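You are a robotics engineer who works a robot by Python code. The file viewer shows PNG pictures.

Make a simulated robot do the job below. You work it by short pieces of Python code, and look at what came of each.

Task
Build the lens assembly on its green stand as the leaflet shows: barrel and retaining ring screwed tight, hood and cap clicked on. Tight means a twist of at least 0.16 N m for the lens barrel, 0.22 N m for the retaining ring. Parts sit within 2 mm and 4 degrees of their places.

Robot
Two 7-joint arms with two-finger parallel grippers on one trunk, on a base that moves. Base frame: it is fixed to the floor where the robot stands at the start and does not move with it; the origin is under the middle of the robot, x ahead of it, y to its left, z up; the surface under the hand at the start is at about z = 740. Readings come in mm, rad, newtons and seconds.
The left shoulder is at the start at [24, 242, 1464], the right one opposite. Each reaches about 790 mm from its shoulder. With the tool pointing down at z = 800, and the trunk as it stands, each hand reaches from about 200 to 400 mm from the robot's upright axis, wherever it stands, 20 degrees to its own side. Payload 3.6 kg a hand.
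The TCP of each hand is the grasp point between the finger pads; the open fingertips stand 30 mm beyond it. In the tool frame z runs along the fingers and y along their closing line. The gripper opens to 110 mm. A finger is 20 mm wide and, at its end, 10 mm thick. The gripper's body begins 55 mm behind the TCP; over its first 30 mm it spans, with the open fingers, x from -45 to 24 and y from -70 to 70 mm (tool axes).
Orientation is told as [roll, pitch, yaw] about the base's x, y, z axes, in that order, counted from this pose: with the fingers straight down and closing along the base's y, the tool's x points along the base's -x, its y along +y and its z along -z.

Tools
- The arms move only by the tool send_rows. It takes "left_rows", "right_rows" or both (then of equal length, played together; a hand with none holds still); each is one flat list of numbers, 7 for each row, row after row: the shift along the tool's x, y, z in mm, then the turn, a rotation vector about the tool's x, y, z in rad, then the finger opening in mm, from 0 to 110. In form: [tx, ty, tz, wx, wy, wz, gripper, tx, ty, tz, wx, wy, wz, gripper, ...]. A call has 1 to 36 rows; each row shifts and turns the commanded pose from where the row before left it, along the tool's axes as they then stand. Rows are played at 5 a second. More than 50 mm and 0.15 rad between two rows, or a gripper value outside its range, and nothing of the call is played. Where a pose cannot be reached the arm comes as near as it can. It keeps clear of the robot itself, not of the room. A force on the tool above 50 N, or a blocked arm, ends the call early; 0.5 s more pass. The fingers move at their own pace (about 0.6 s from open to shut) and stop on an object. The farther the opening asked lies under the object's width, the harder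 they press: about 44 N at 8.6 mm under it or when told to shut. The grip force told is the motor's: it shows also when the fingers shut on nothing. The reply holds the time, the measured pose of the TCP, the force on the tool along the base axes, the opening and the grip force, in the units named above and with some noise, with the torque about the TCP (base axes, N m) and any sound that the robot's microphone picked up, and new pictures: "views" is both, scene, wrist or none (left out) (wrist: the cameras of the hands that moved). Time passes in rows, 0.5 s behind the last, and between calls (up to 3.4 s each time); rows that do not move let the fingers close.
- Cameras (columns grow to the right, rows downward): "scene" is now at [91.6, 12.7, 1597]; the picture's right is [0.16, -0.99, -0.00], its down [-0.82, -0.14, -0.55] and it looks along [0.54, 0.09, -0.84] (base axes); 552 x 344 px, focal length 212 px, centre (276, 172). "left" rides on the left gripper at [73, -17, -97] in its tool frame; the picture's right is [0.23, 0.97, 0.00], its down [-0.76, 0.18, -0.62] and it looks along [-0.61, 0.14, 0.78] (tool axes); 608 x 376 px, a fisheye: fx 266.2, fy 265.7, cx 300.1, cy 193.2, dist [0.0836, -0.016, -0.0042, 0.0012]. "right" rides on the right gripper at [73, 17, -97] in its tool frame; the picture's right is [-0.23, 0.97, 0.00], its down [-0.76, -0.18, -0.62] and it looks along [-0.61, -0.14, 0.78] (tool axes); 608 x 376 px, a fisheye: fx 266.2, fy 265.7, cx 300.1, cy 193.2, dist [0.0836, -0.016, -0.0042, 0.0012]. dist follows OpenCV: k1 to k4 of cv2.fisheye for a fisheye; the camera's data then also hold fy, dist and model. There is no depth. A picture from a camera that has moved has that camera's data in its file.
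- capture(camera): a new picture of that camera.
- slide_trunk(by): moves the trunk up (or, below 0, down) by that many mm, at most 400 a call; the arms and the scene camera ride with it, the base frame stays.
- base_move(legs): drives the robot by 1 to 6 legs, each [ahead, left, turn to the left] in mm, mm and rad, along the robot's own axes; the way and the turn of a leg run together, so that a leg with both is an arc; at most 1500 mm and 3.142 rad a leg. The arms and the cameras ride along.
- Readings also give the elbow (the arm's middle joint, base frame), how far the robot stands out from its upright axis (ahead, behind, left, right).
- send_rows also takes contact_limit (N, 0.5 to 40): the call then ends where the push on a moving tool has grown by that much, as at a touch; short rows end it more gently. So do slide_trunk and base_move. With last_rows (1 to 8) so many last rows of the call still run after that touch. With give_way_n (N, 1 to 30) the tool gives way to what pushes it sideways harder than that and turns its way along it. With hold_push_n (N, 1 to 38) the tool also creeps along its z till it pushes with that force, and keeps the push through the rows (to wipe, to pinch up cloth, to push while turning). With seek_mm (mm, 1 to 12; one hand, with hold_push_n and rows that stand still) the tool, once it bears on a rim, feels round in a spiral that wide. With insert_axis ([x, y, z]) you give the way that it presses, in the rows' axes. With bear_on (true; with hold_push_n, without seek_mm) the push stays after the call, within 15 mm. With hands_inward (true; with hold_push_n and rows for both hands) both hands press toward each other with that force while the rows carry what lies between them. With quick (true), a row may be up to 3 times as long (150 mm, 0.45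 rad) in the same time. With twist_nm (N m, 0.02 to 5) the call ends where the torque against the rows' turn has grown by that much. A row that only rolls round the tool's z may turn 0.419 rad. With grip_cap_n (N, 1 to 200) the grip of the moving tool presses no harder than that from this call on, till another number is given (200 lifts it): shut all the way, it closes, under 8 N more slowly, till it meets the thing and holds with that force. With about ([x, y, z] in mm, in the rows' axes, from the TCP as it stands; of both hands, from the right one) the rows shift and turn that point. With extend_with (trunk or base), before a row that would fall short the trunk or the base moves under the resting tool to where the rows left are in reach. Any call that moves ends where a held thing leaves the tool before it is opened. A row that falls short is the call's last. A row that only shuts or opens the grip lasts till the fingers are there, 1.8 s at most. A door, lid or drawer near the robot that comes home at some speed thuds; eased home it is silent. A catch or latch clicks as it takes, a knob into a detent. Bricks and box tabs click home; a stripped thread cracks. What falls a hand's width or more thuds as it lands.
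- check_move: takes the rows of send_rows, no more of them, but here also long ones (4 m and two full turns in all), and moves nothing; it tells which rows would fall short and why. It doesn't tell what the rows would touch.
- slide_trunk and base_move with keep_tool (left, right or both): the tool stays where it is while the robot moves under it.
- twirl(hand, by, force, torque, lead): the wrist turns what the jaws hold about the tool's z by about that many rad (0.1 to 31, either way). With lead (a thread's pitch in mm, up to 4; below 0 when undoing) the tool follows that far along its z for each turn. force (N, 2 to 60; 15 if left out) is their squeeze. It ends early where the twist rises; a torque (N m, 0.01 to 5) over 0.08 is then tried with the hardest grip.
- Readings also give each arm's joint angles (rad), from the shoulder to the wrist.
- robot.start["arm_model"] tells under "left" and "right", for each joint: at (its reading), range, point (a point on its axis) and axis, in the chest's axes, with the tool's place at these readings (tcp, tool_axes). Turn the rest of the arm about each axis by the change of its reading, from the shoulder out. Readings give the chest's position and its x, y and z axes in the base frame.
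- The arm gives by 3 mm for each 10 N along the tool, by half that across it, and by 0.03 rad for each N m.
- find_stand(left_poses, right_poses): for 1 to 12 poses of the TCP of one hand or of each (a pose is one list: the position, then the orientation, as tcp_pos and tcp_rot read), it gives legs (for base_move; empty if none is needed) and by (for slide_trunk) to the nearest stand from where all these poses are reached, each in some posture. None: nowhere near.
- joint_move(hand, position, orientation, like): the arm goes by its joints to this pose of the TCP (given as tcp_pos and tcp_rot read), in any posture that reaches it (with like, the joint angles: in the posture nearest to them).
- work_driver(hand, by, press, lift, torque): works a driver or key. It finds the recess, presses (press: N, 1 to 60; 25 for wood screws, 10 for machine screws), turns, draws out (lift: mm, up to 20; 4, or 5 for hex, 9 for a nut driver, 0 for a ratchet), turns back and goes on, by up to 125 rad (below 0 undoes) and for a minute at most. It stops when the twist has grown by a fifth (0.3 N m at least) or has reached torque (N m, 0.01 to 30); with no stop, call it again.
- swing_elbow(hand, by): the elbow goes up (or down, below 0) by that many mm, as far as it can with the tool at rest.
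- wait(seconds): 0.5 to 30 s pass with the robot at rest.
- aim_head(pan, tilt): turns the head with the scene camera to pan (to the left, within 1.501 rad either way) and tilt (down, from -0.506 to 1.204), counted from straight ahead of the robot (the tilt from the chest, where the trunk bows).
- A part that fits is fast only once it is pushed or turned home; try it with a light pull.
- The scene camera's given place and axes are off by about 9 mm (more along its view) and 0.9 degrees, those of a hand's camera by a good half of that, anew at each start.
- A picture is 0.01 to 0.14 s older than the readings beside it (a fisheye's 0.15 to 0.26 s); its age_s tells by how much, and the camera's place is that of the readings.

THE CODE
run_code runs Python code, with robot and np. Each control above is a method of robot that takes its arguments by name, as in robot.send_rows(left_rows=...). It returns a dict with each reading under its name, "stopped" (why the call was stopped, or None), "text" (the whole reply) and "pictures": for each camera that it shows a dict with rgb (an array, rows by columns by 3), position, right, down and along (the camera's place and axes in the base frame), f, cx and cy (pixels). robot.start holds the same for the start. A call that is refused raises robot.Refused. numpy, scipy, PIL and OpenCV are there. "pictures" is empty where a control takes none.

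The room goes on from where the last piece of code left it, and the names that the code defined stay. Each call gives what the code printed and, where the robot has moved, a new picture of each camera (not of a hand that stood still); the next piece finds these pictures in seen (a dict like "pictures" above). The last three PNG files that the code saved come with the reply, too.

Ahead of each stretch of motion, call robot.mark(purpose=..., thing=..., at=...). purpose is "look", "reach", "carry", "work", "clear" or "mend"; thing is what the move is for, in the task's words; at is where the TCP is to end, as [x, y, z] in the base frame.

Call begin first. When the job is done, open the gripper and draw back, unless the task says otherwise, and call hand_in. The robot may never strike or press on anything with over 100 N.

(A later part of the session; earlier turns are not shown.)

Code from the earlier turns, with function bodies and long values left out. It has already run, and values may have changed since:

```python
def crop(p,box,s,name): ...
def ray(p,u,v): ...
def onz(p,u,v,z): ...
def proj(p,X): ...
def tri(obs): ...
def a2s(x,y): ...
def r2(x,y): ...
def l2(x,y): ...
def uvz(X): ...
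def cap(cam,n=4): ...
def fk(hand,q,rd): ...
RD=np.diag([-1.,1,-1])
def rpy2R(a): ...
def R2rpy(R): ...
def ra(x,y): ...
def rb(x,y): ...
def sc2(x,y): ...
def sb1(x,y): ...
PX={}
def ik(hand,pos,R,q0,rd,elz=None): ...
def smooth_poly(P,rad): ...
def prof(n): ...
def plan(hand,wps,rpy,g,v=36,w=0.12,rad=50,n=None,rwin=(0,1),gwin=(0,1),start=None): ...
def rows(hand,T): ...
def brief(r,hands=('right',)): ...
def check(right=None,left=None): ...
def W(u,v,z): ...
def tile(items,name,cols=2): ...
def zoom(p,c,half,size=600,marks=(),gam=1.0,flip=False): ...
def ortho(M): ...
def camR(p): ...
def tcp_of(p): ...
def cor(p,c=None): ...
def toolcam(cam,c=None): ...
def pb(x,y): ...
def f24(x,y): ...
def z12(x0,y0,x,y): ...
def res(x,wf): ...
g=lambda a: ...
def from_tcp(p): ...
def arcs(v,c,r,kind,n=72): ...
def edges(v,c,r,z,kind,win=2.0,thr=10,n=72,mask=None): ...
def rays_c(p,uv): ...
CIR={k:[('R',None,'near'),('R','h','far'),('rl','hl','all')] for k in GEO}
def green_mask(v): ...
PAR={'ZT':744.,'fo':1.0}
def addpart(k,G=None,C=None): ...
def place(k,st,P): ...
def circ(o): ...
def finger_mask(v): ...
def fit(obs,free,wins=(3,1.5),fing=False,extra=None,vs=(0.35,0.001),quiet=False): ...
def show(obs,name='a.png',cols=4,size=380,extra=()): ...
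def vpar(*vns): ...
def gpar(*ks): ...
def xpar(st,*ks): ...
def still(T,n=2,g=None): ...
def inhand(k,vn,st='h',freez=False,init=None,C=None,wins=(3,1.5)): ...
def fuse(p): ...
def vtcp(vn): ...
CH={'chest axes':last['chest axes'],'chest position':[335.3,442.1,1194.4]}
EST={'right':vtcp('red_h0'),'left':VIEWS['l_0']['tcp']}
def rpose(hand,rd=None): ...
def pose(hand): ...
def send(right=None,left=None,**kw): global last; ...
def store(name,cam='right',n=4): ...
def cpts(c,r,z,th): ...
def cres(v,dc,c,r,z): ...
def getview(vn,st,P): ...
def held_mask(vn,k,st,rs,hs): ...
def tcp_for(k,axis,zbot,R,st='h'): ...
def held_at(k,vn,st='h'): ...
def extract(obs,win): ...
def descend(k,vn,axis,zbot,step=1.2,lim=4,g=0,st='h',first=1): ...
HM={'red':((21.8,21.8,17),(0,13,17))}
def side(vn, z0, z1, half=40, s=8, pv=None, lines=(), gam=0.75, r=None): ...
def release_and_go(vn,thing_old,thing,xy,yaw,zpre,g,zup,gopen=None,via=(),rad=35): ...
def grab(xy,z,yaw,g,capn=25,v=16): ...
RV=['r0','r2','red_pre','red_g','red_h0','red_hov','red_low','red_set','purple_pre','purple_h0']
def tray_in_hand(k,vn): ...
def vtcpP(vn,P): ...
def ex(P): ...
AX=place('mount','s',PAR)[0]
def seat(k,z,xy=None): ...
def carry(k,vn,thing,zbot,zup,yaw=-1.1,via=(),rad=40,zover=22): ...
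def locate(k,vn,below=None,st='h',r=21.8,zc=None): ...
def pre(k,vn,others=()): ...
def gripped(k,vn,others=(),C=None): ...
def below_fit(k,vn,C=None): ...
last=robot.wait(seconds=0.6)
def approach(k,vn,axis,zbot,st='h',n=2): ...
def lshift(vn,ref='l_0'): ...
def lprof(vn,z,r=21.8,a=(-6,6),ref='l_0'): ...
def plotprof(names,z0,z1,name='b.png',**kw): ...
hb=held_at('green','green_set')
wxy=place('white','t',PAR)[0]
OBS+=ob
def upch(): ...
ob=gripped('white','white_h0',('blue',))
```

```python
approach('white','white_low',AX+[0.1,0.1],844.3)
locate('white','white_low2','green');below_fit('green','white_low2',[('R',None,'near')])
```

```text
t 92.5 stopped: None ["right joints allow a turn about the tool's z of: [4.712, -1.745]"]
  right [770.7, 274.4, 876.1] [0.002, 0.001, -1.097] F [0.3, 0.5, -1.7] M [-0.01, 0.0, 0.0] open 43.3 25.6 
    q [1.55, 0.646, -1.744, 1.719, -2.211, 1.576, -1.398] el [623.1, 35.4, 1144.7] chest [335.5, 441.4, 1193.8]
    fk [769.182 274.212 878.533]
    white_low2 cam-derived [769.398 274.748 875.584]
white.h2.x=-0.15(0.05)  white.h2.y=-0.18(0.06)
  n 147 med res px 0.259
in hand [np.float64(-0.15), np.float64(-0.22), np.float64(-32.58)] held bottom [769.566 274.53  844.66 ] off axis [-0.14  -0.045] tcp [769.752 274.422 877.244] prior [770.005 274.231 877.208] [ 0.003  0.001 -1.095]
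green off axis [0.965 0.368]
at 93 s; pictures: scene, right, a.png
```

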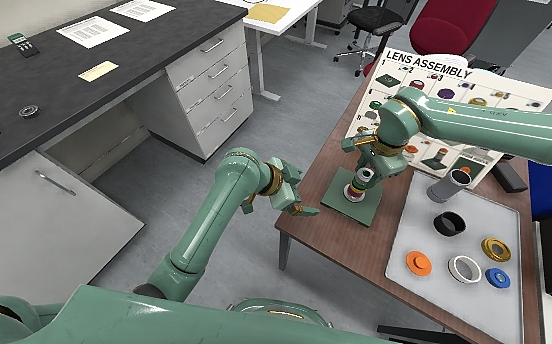

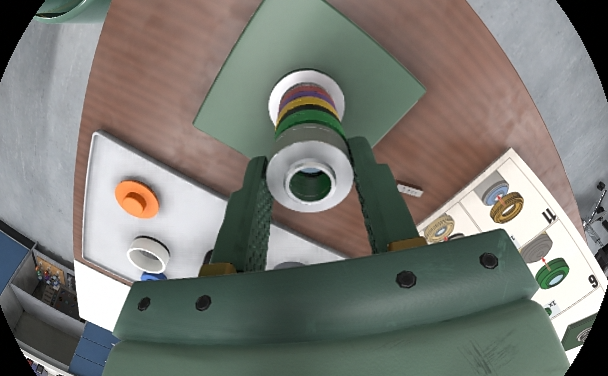

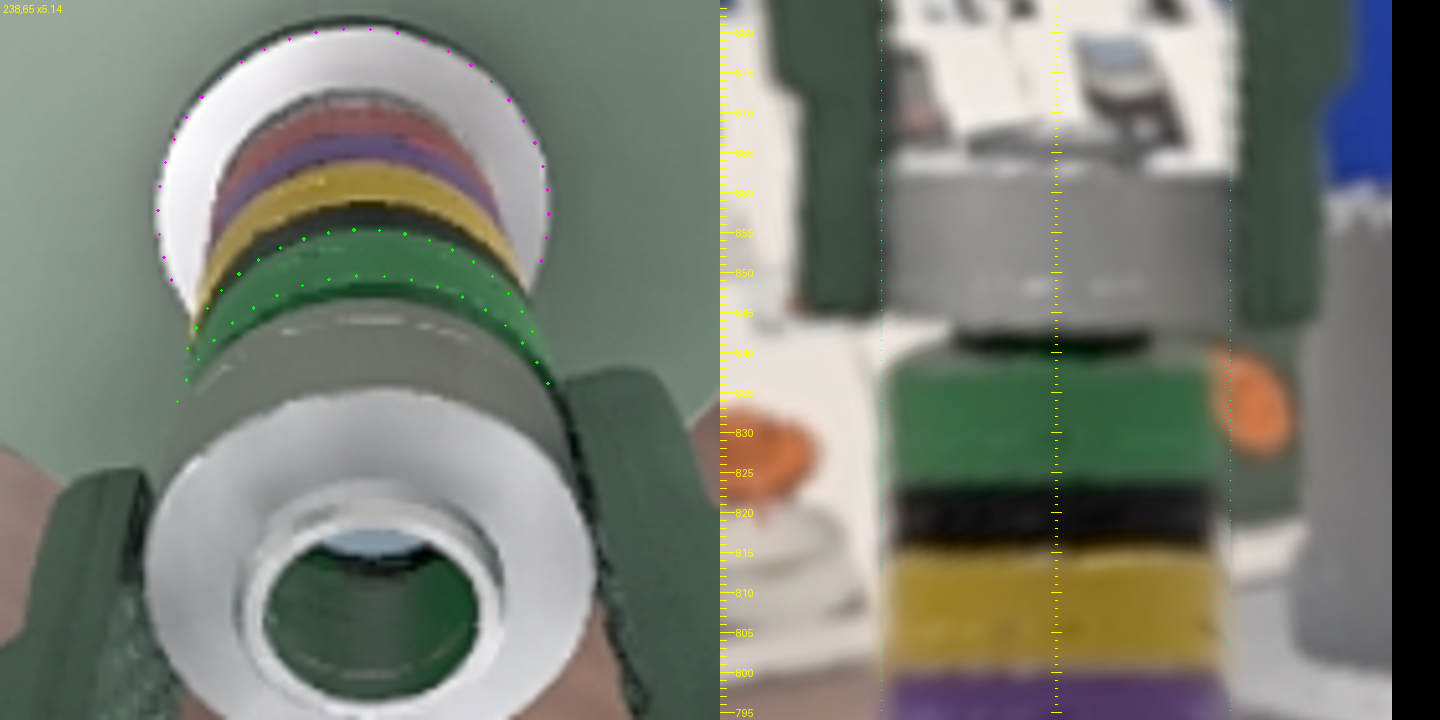

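```python
descend('white','white_low2',AX+[0.35,0.1],837.0,step=1.9,lim=12,first=0)
locate('white','white_set','green');below_fit('green','white_set',[('R',None,'near')])
```

```text
t 94.1 stopped: None ["right joints allow a turn about the tool's z of: [4.712, -1.745]"]
  right [770.1, 274.1, 871.8] [0.0, 0.001, -1.097] F [-0.7, 0.7, 3.6] M [-0.01, 0.12, 0.03] open 43.3 25.8 
    q [1.539, 0.641, -1.747, 1.709, -2.215, 1.566, -1.398] el [619.8, 40.0, 1140.4] chest [335.2, 441.4, 1193.8]
    fk [769.343 274.435 872.721]
    white_set cam-derived [768.903 274.137 870.799]
white.h2.x=-0.15(0.05)  white.h2.y=-0.18(0.06)
  n 148 med res px 0.225
in hand [np.float64(-0.15), np.float64(-0.22), np.float64(-32.58)] held bottom [769.726 274.628 839.003] off axis [0.02  0.053] tcp [769.99  274.524 871.586] prior [769.87  274.091 871.741] [ 0.001  0.002 -1.096]
green off axis [ 0.035 -0.208]
at 94 s; pictures: scene, right, a.png
```

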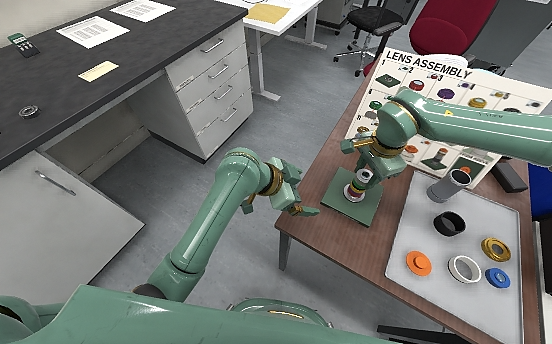

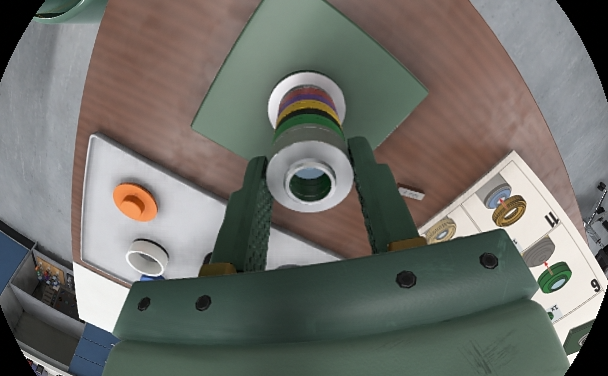

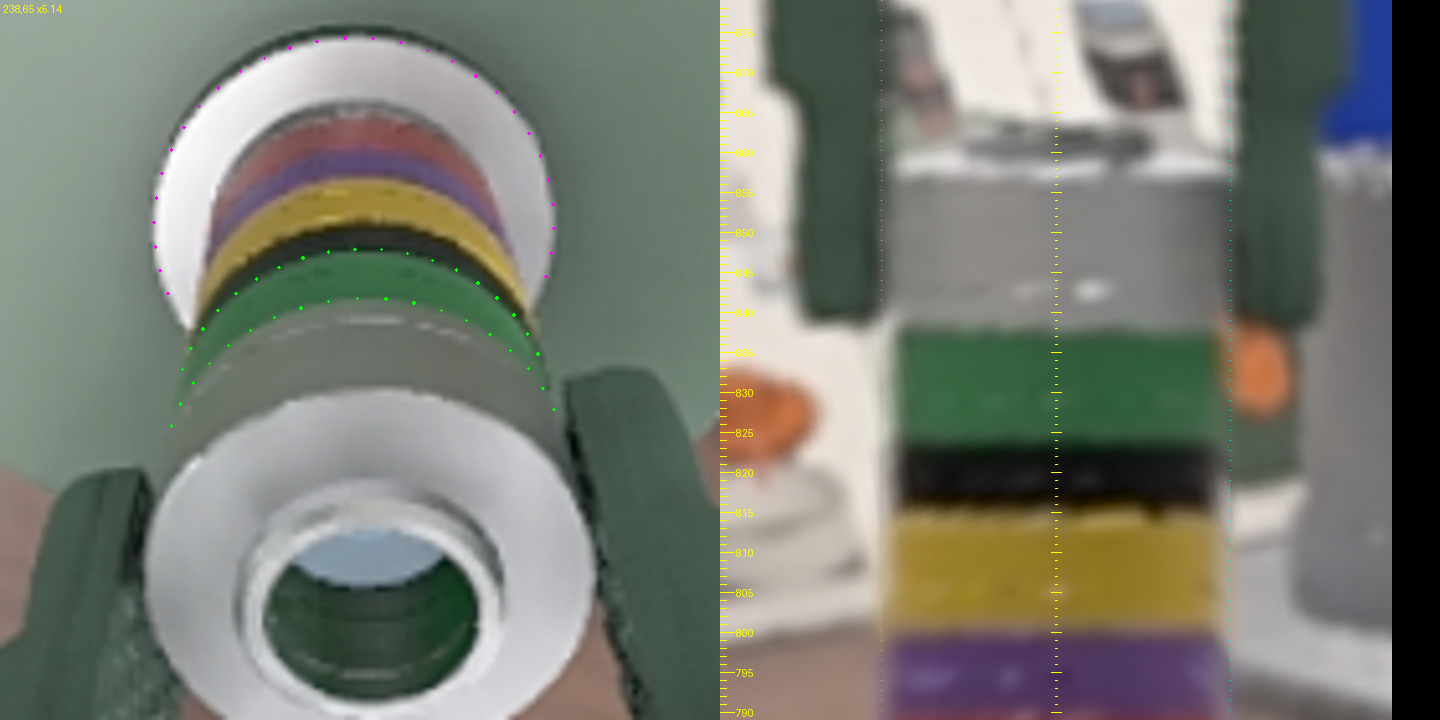

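```python
hb=held_at('white','white_set');seat('white',hb[2],hb[:2])
bxy=place('blue','t',PAR)[0]
release_and_go('white_set','white spacer','blue lens element',bxy,-1.1,808,58,917,rad=[28,35]);upch()
CIR['blue']=[('R',None,'near'),('R','h','all')]
ob=pre('blue','blue_pre',('gold',));OBS+=ob;RV.append('blue_pre')
show(ob[:1],cols=2,size=640,extra=[side('l_blue_pre',795,875,pv='l_0',lines=(21.8,),r=21.8,s=8,half=40)])
```

```text
t 99.1 stopped: None ["right joints allow a turn about the tool's z of: [4.887, -0.873]"]
  right [591.9, -67.0, 808.9] [-0.005, -0.006, -1.102] F [0.4, 0.1, -0.7] M [0.02, -0.01, -0.03] open 58.6 0.2 
    q [1.414, 1.62, -1.948, 1.876, -2.091, 1.089, -1.993] el [368.2, -114.2, 1176.2] chest [335.3, 441.2, 1193.8]
    fk [590.255 -66.702 810.022]
    blue_pre cam-derived [590.6   -65.782 808.477]
blue_pre:0=0.47(0.11)  blue_pre:1=0.30(0.15)  blue_pre:2=-1.08(0.26)  blue_pre:3=0.0002(0.0015)  blue_pre:4=-0.0001(0.0014)  blue_pre:5=-0.0002(0.0012)
  n 127 med res px 0.13
tcp [592.109 -66.148 807.984] [-0.004 -0.005 -1.102] part in hand frame [  0.137   2.192 -65.946]
at 99 s; pictures: scene, right, a.png
```

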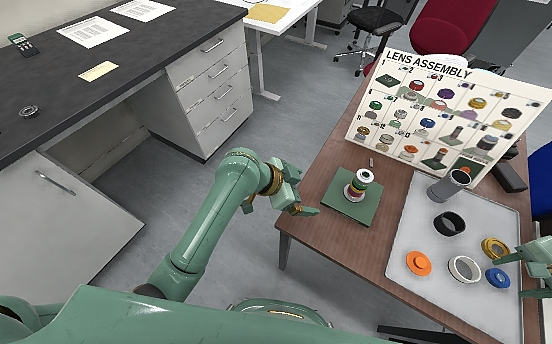

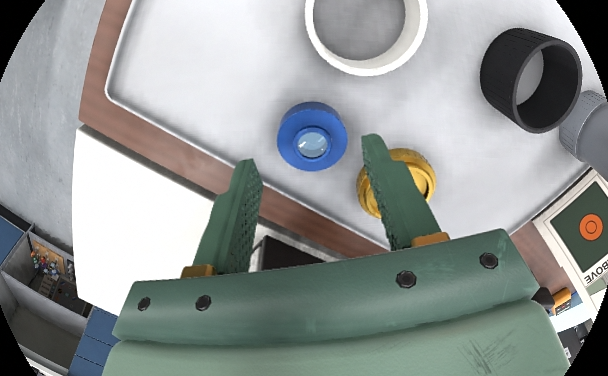

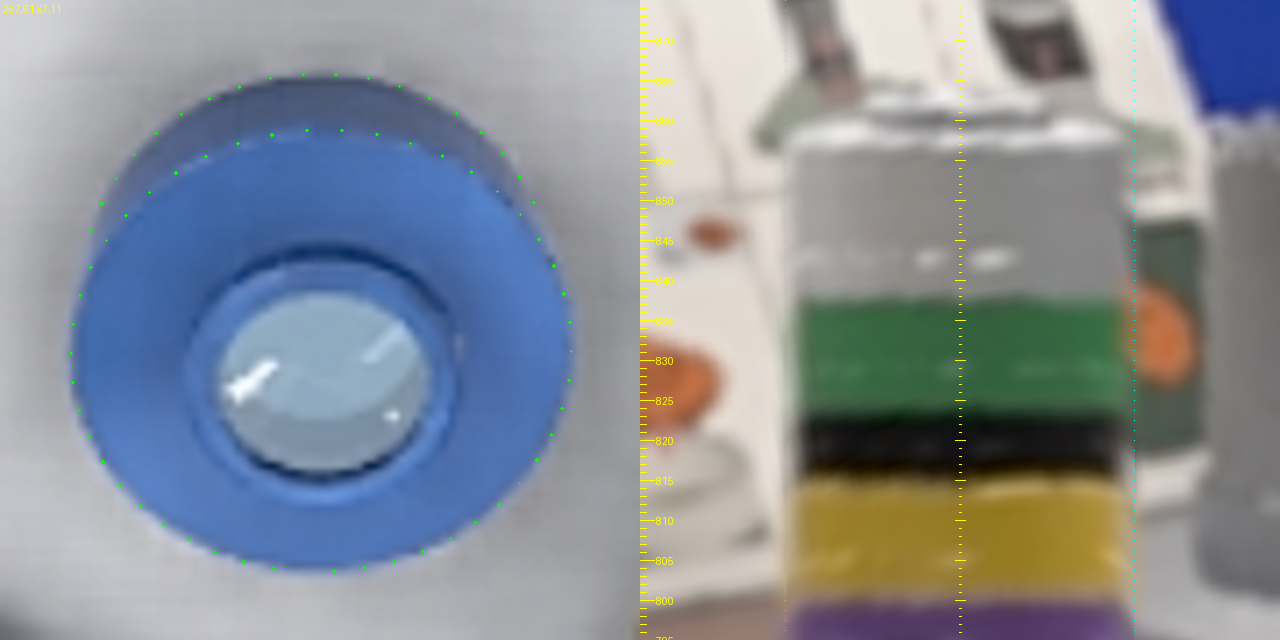

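```python
grab(bxy,775.5,-1.1,58);upch()
ob=gripped('blue','blue_h0',('gold',))
```

```text
t 101.7 stopped: None ["right joints allow a turn about the tool's z of: [4.887, -1.047]"]
  right [596.1, -65.0, 775.7] [0.003, 0.004, -1.105] F [0.1, -1.0, 2.0] M [-0.03, -0.01, 0.01] open 42.7 25.4 
    q [1.351, 1.536, -1.983, 1.789, -2.046, 0.956, -1.941] el [388.7, -111.7, 1167.6] chest [335.3, 441.2, 1193.8]
    fk [594.959 -65.442 777.145]
    blue_h0 cam-derived [595.476 -63.893 775.268]
expected [ -0.17   -2.004 -33.878] tcp [595.882 -65.115 775.913] prior [595.645 -65.127 776.287]
blue.h2.x=-0.23(0.16)  blue.h2.y=-0.13(0.09)  blue.h2.z=-33.09(0.27)
  n 77 med res px 0.165
blue.h.x=0.06(0.06)  blue.h.y=-0.15(0.09)
  n 77 med res px 0.258
at 102 s; pictures: scene, right, a.png
```

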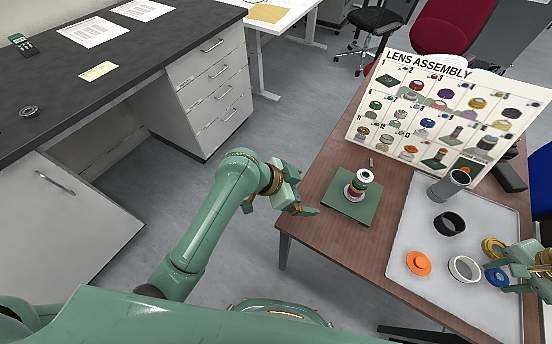

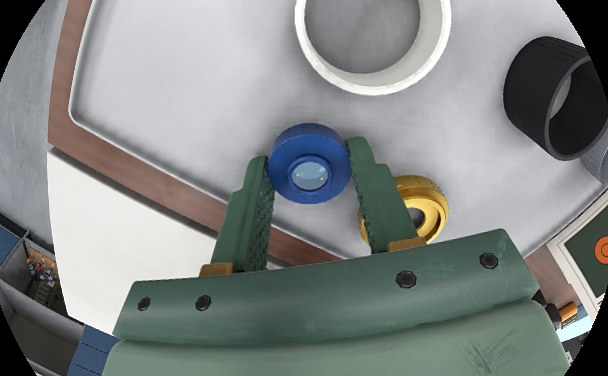

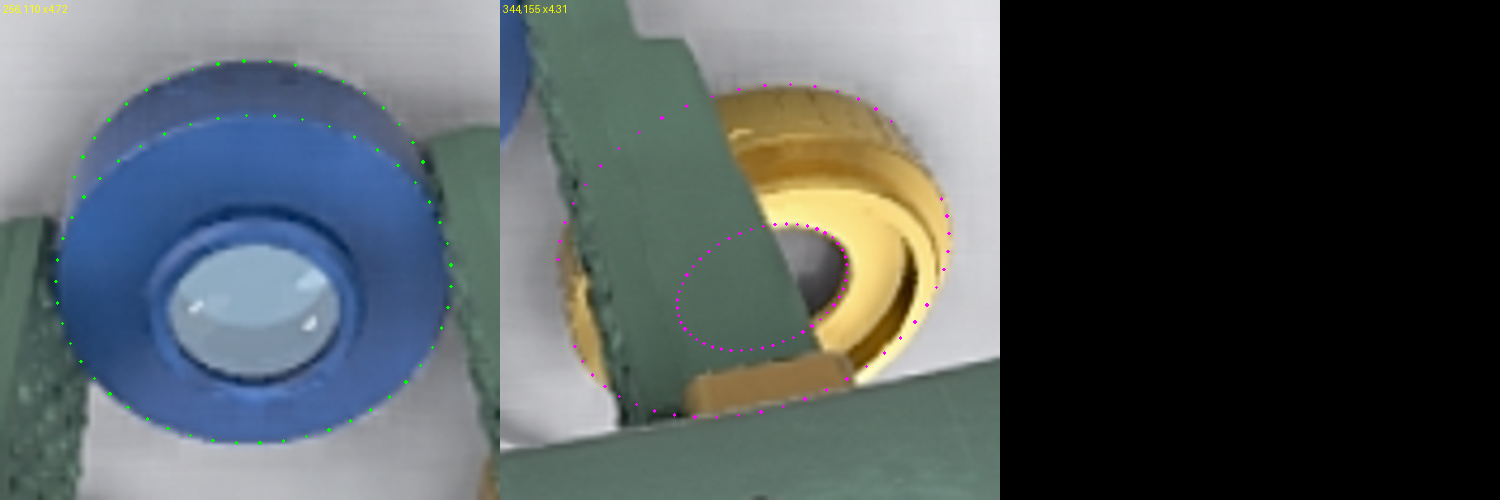

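```python
HM['blue']=((21.8,21.8,11.5),(0,13.5,17))
carry('blue','blue_h0','blue lens element',869,845,yaw=-1.1,zover=30);upch()
locate('blue','blue_low','white');below_fit('white','blue_low');below_fit('green','blue_low',[('R',None,'near')])
```

```text
t 105.8 stopped: None ["right joints allow a turn about the tool's z of: [4.712, -1.745]"]
  right [767.1, 274.5, 900.7] [0.002, 0.002, -1.096] F [-0.4, 0.1, -1.2] M [-0.01, 0.02, -0.01] open 42.7 26.2 
    q [1.625, 0.66, -1.772, 1.763, -2.162, 1.59, -1.384] el [625.9, 32.4, 1162.2] chest [335.7, 441.4, 1193.3]
    fk [765.737 274.033 902.17 ]
    blue_low cam-derived [767.045 274.94  899.16 ]
blue.h2.x=-0.01(0.07)  blue.h2.y=-0.16(0.08)
  n 73 med res px 0.188
in hand [np.float64(0.06), np.float64(-0.15), np.float64(-33.61)] held bottom [766.635 274.714 867.17 ] off axis [-3.071  0.14 ] tcp [766.74  274.748 900.784] prior [767.267 274.239 901.164] [ 0.001  0.002 -1.096]
white off axis [0.488 0.164]
green off axis [ 0.287 -0.05 ]
at 106 s; pictures: scene, right, a.png
```

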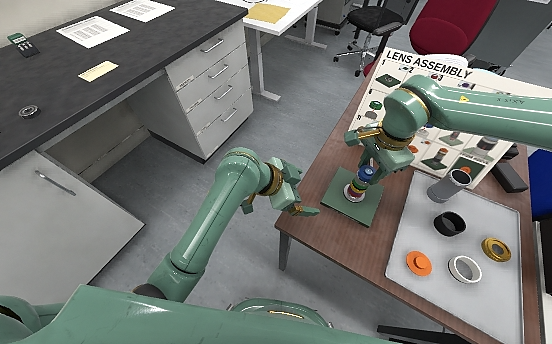

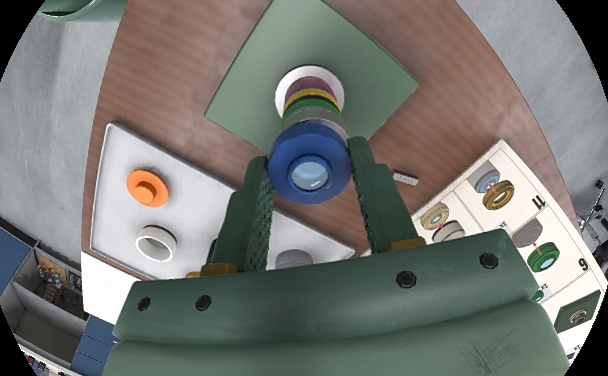

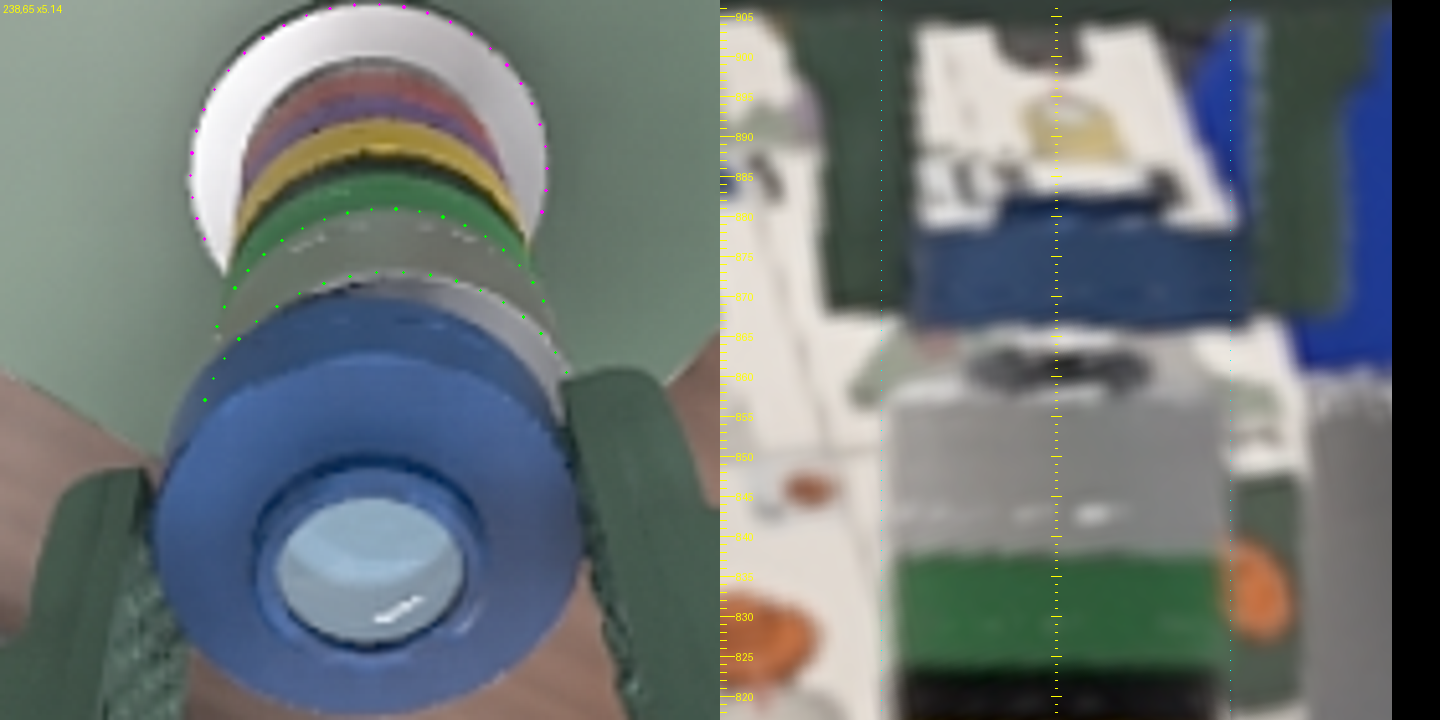

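```python
approach('blue','blue_low',AX+[-0.1,0.0],864.8)
locate('blue','blue_low2','white');below_fit('white','blue_low2',[('R',None,'near')])
```

```text
t 107.1 stopped: None ["right joints allow a turn about the tool's z of: [4.712, -1.745]"]
  right [770.2, 275.5, 898.4] [-0.003, -0.007, -1.095] F [-0.7, 0.1, -0.5] M [-0.01, 0.0, -0.04] open 42.7 25.5 
    q [1.625, 0.646, -1.777, 1.742, -2.164, 1.592, -1.391] el [624.1, 36.8, 1158.4] chest [335.7, 441.4, 1193.3]
    fk [769.609 274.654 900.184]
    blue_low2 cam-derived [770.203 275.895 897.148]
blue.h2.x=-0.00(0.08)  blue.h2.y=-0.07(0.10)
  n 72 med res px 0.348
in hand [np.float64(0.06), np.float64(-0.15), np.float64(-33.61)] held bottom [770.432 275.115 865.035] off axis [0.726 0.54 ] tcp [770.523 275.454 898.648] prior [770.373 274.935 898.888] [-0.003 -0.006 -1.095]
white off axis [0.283 0.042]
at 107 s; pictures: scene, right, a.png
```

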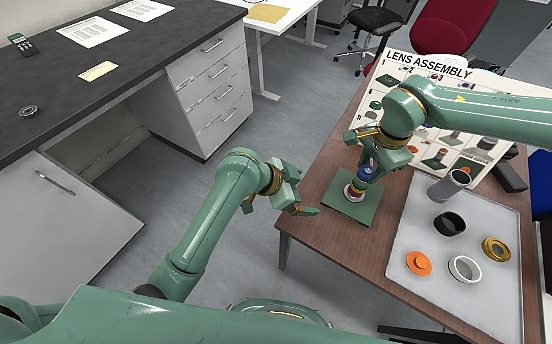

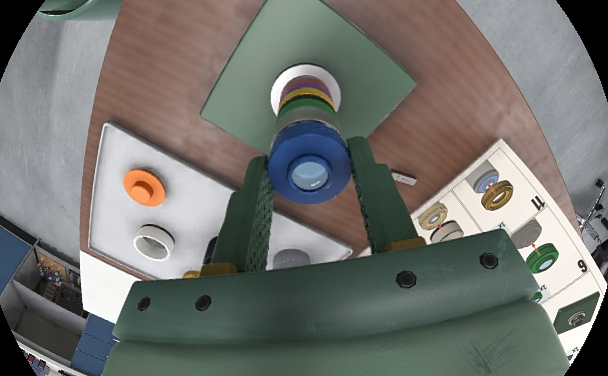

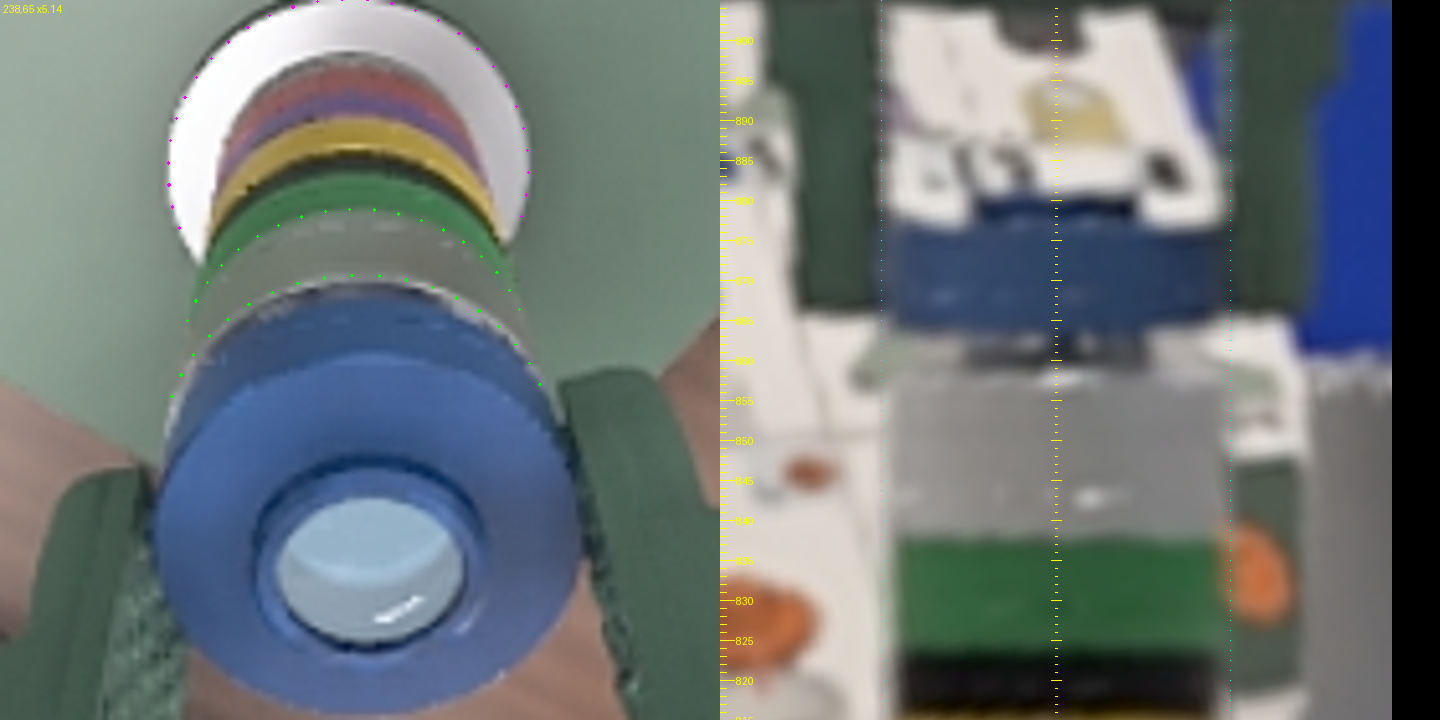

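```python
PAR['white.h']=20.3
descend('blue','blue_low2',AX+[0.2,0.05],857.2,step=2.0,lim=12,first=0)
locate('blue','blue_set','white');below_fit('white','blue_set',[('R',None,'near')]);below_fit('green','blue_set',[('R',None,'near')])
```

```text
t 108.5 stopped: None ["right joints allow a turn about the tool's z of: [4.712, -1.745]"]
  right [769.5, 273.7, 892.3] [0.0, -0.003, -1.097] F [-0.5, -0.9, 5.3] M [0.06, 0.06, 0.02] open 42.7 25.8 
    q [1.613, 0.648, -1.778, 1.735, -2.168, 1.578, -1.391] el [624.0, 38.8, 1157.4] chest [335.1, 441.4, 1193.4]
    fk [770.441 273.239 894.717]
    blue_set cam-derived [768.938 274.907 891.139]
blue.h2.x=0.18(0.06)  blue.h2.y=-0.18(0.09)
  n 76 med res px 0.149
in hand [np.float64(0.06), np.float64(-0.15), np.float64(-33.61)] held bottom [770.452 273.936 859.14 ] off axis [ 0.746 -0.639] tcp [770.549 274.153 892.754] prior [770.275 273.816 892.933] [-0.001 -0.003 -1.096]
white off axis [ 0.371 -0.501]
green off axis [0.383 0.003]
at 109 s; pictures: scene, right, a.png
```

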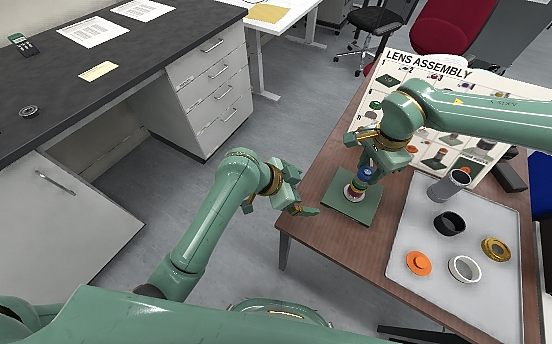

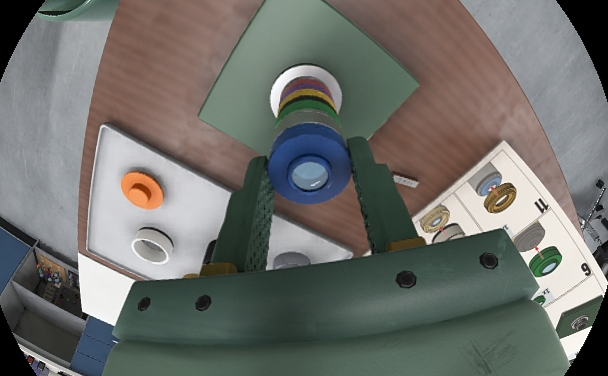

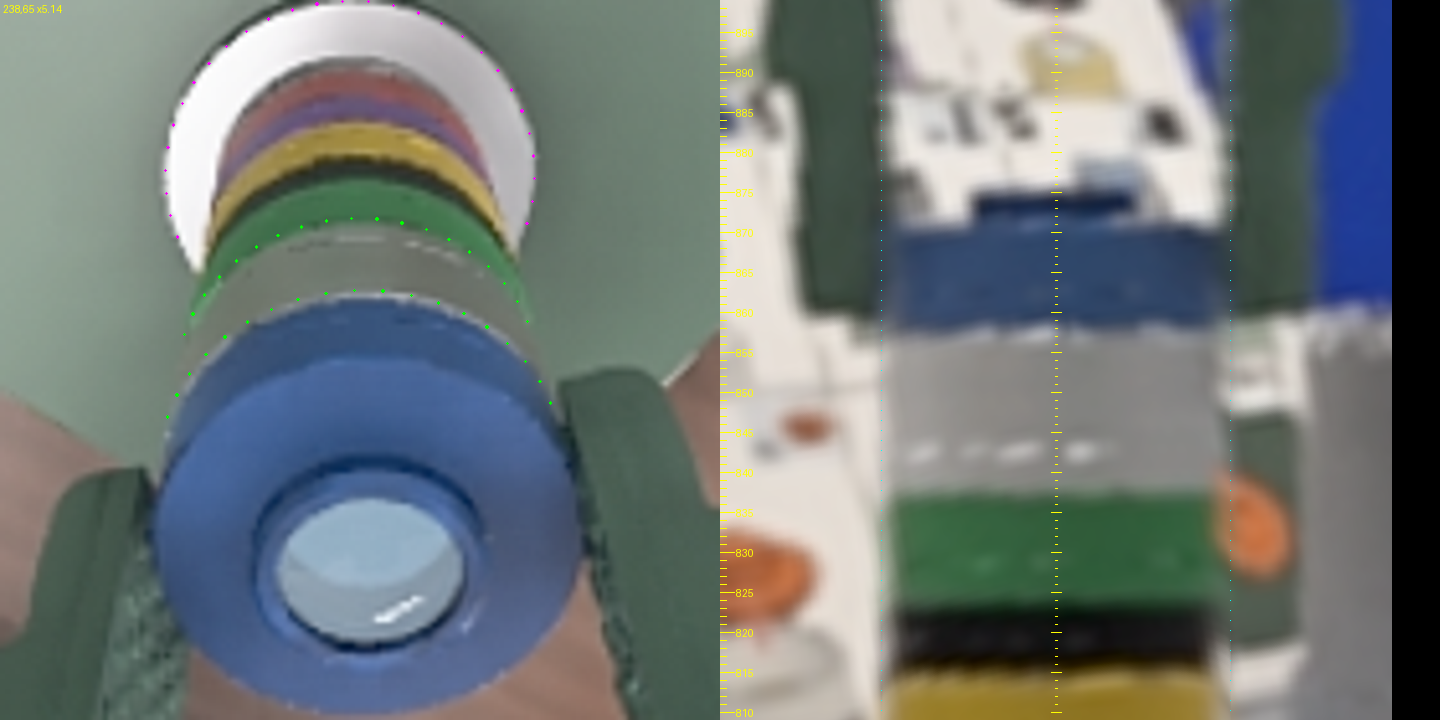

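```python
hb=held_at('blue','blue_set');seat('blue',hb[2],hb[:2])
PX['barrel'][:2]=813.7,17.6;PX['sleeve'][:2]=714.2,19.3;PX['hood'][:2]=599.8,12.0
addpart('barrel',dict(R=26,h=104,ri=23,Rc=28.5,hc=20),[('R','h','far'),('ri','h','all'),('Rc',None,'near')])
addpart('sleeve',dict(R=30,h=34,ri=27),[('R','h','far'),('R',None,'near'),('ri',None,(130,180)),('ri','h',(0,45))])
addpart('hood',dict(R=30,h=24,ri=26.5),[('R','h','all'),('R',None,'near'),('ri','h',(0,70))])
ob_b=[(v,'barrel','t') for v in('r2','red_pre','yellow_pre','yellow_h0')]
ob_s=[(v,'sleeve','t') for v in('r2','r0','blue_pre','white_pre')]
ob_h=[(v,'hood','t') for v in('r2','purple_pre','purple_h0','white_pre')]
fit(ob_b+ob_s+ob_h,xpar('t','barrel','sleeve','hood')+[n for n in gpar('barrel','sleeve','hood') if n!='barrel.hc'],wins=(4,3,2,1.5))
show(ob_b+ob_s+ob_h,cols=4,size=380)
```

```text
barrel.t.x=814.53(0.07)  barrel.t.y=18.10(0.08)  sleeve.t.x=714.24(0.13)  sleeve.t.y=20.42(0.07)  hood.t.x=600.60(0.05)  hood.t.y=12.55(0.05)  barrel.R=25.06(0.10)  barrel.h=102.90(0.07)  barrel.ri=22.48(0.06)  barrel.Rc=29.22(0.10)  sleeve.R=29.48(0.10)  sleeve.h=35.48(0.19)  sleeve.ri=27.01(0.12)  hood.R=29.67(0.04)  hood.h=23.56(0.06)  hood.ri=26.49(0.08)
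  n 1263 med res px 0.171
at 109 s; pictures: a.png
```

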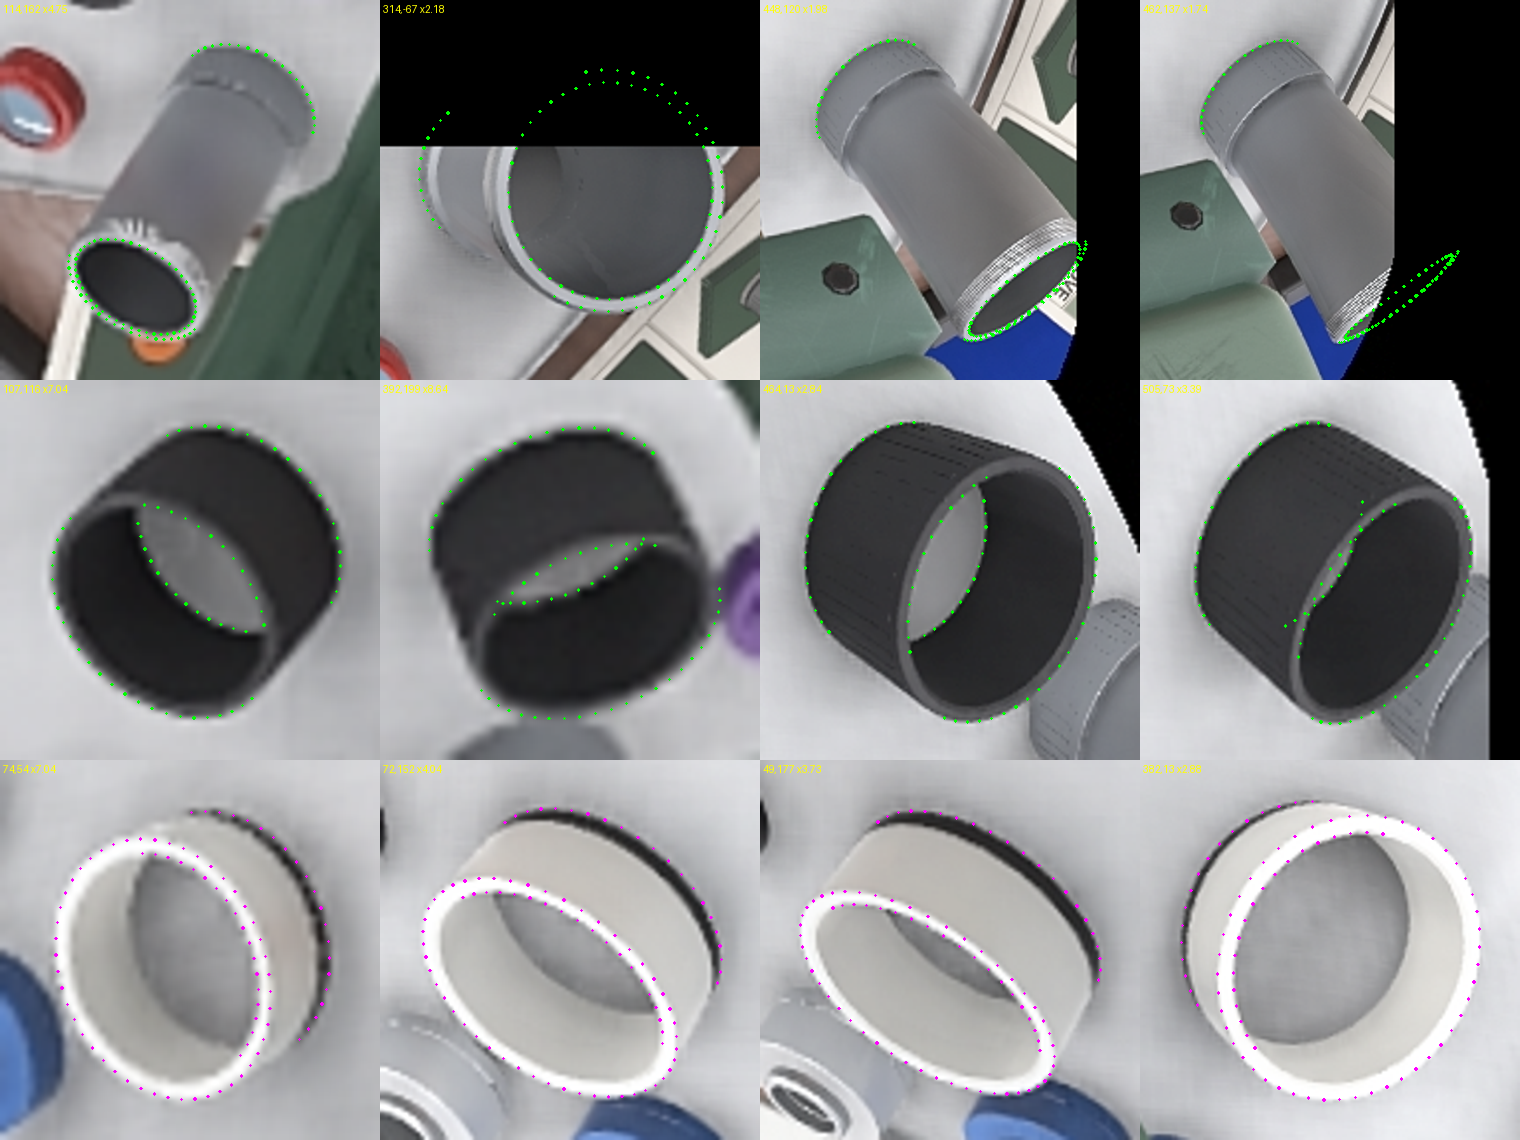

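```python
axy=place('barrel','t',PAR)[0]
release_and_go('blue_set','blue lens element','lens barrel',axy,-0.6,888,68,932,gopen=60,rad=[28,35]);upch()
CIR['barrel']=[('R','h','all'),('ri','h','all'),('Rc',None,'near')]
ob=pre('barrel','barrel_pre',('sleeve','gold'));RV.append('barrel_pre')
show(ob[:1],cols=2,size=800,extra=[side('l_barrel_pre',755,888,pv='l_0',lines=(21.8,),r=21.8,s=6,half=50)])
```

```text
t 113.1 stopped: None ["right joints allow a turn about the tool's z of: [5.76, -0.349]"]
  right [814.3, 19.4, 885.9] [0.0, 0.001, -0.599] F [0.3, 0.2, 0.1] M [-0.03, -0.02, 0.02] open 68.0 0.2 
    q [1.663, 1.007, -1.878, 1.36, -1.939, 1.45, -2.604] el [549.8, -47.8, 1171.2] chest [335.6, 441.2, 1193.3]
    fk [812.938  20.043 886.932]
    barrel_pre cam-derived [813.491  21.425 884.114]
barrel_pre:0=-0.77(0.11)  barrel_pre:1=0.53(0.09)  barrel_pre:2=-1.39(0.17)  barrel_pre:3=0.0000(0.0009)  barrel_pre:4=-0.0004(0.0009)  barrel_pre:5=-0.0003(0.0007)
  n 387 med res px 0.196
tcp [813.215  20.44  884.694] [ 0.     0.001 -0.6  ] part in hand frame [   2.527   -1.218 -142.661]
at 113 s; pictures: scene, right, a.png
```

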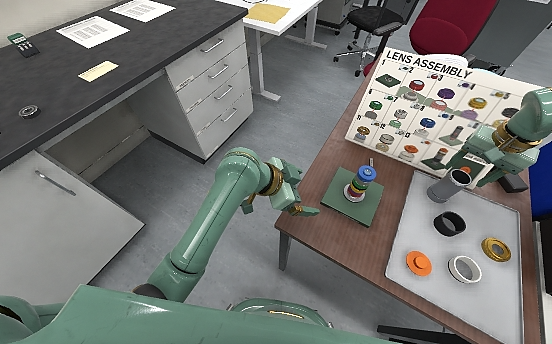

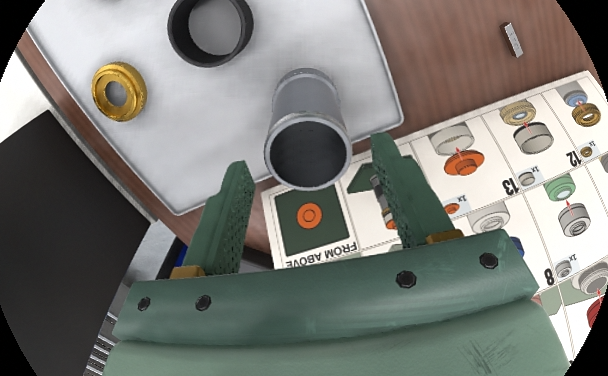

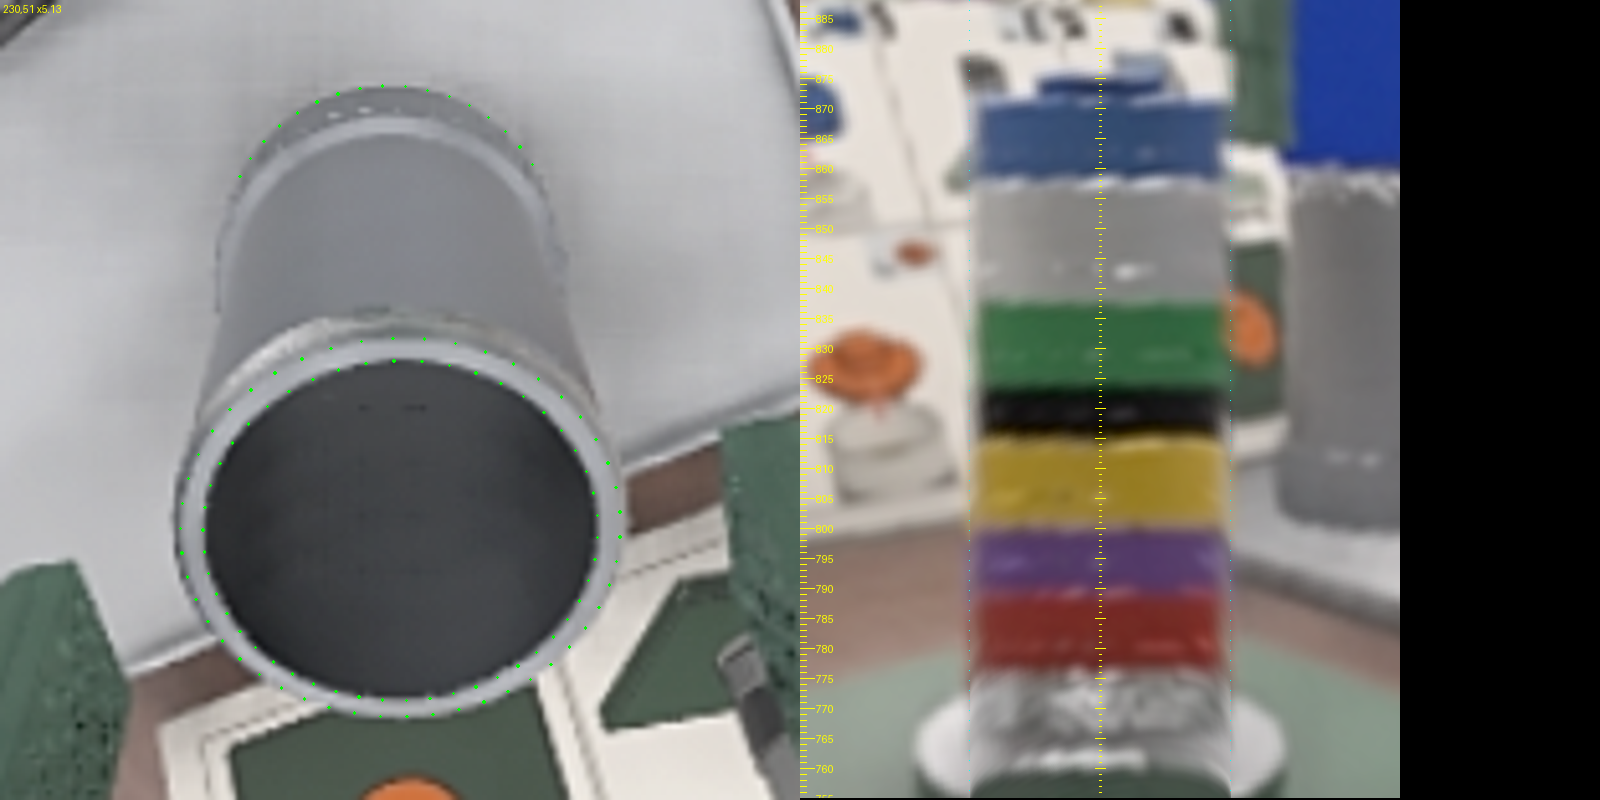

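```python
ob_b=[(v,'barrel','t',[('R','h','far'),('ri','h','all'),('Rc',None,'near')]) for v in('r2','red_pre','yellow_pre')]
fit(ob_b+ob,vpar('barrel_pre')+xpar('t','barrel')+['barrel.h','barrel.ri','barrel.R','barrel.Rc'],vs=(0.5,0.0015))
axy=place('barrel','t',PAR)[0];EST['right']=vtcp('barrel_pre')
send(still(plan('right',[np.r_[axy,843]],[0,0,-0.6],68,v=16),4));upch()
ob2=pre('barrel','barrel_g',('sleeve','gold'))
fit(ob_b+ob+ob2,vpar('barrel_pre','barrel_g')+xpar('t','barrel')+['barrel.h','barrel.ri','barrel.R','barrel.Rc'],vs=(0.5,0.0015))
t,R=vtcp('barrel_g');print('top in tool',R.T@(np.r_[place('barrel','t',PAR)[0],PAR['ZT']+PAR['barrel.h']]-t),'bottom',RD@tray_in_hand('barrel','barrel_g'))
show(ob2[:1],cols=1,size=900)
```

```text
barrel_pre:0=-0.75(0.14)  barrel_pre:1=0.55(0.13)  barrel_pre:2=-1.25(0.20)  barrel_pre:3=0.0003(0.0009)  barrel_pre:4=-0.0004(0.0010)  barrel_pre:5=-0.0003(0.0007)  barrel.t.x=814.55(0.07)  barrel.t.y=18.13(0.07)  barrel.h=103.01(0.08)  barrel.ri=22.49(0.04)  barrel.R=25.02(0.06)  barrel.Rc=29.19(0.09)
  n 682 med res px 0.202
t 114.8 stopped: None ["right joints allow a turn about the tool's z of: [5.76, -0.349]"]
  right [815.0, 16.9, 845.1] [0.0, 0.001, -0.599] F [0.6, 0.1, -0.2] M [0.0, 0.02, 0.01] open 68.0 0.2 
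    q [1.564, 0.963, -1.864, 1.271, -1.911, 1.354, -2.608] el [556.1, -40.4, 1152.7] chest [335.6, 441.3, 1193.3]
    fk [815.926  16.558 846.882]
    barrel_g cam-derived [815.252  16.739 843.038]
barrel_g:0=-0.05(0.06)  barrel_g:1=-0.25(0.06)  barrel_g:2=-0.81(0.10)  barrel_g:3=0.0003(0.0008)  barrel_g:4=-0.0008(0.0007)  barrel_g:5=-0.0003(0.0006)
  n 375 med res px 0.169
tcp [815.636  16.515 843.935] [ 0.001  0.    -0.599] part in hand frame [  -1.76     0.658 -101.905]
barrel_pre:0=-0.76(0.13)  barrel_pre:1=0.58(0.12)  barrel_pre:2=-1.23(0.19)  barrel_pre:3=0.0003(0.0009)  barrel_pre:4=-0.0005(0.0010)  barrel_pre:5=-0.0001(0.0007)  barrel_g:0=-0.07(0.09)  barrel_g:1=-0.21(0.10)  barrel_g:2=-0.75(0.14)  barrel_g:3=0.0003(0.0009)  barrel_g:4=-0.0009(0.0009)  barrel_g:5=-0.0001(0.0007)  barrel.t.x=814.54(0.06)  barrel.t.y=18.15(0.06)  barrel.h=103.02(0.08)  barrel.ri=22.51(0.04)  barrel.R=25.02(0.05)  barrel.Rc=29.20(0.08)
  n 1055 med res px 0.187
top in tool [ 1.78   0.708 -1.057] bottom [  1.741   0.643 101.959]
at 115 s; pictures: scene, right, a.png
```

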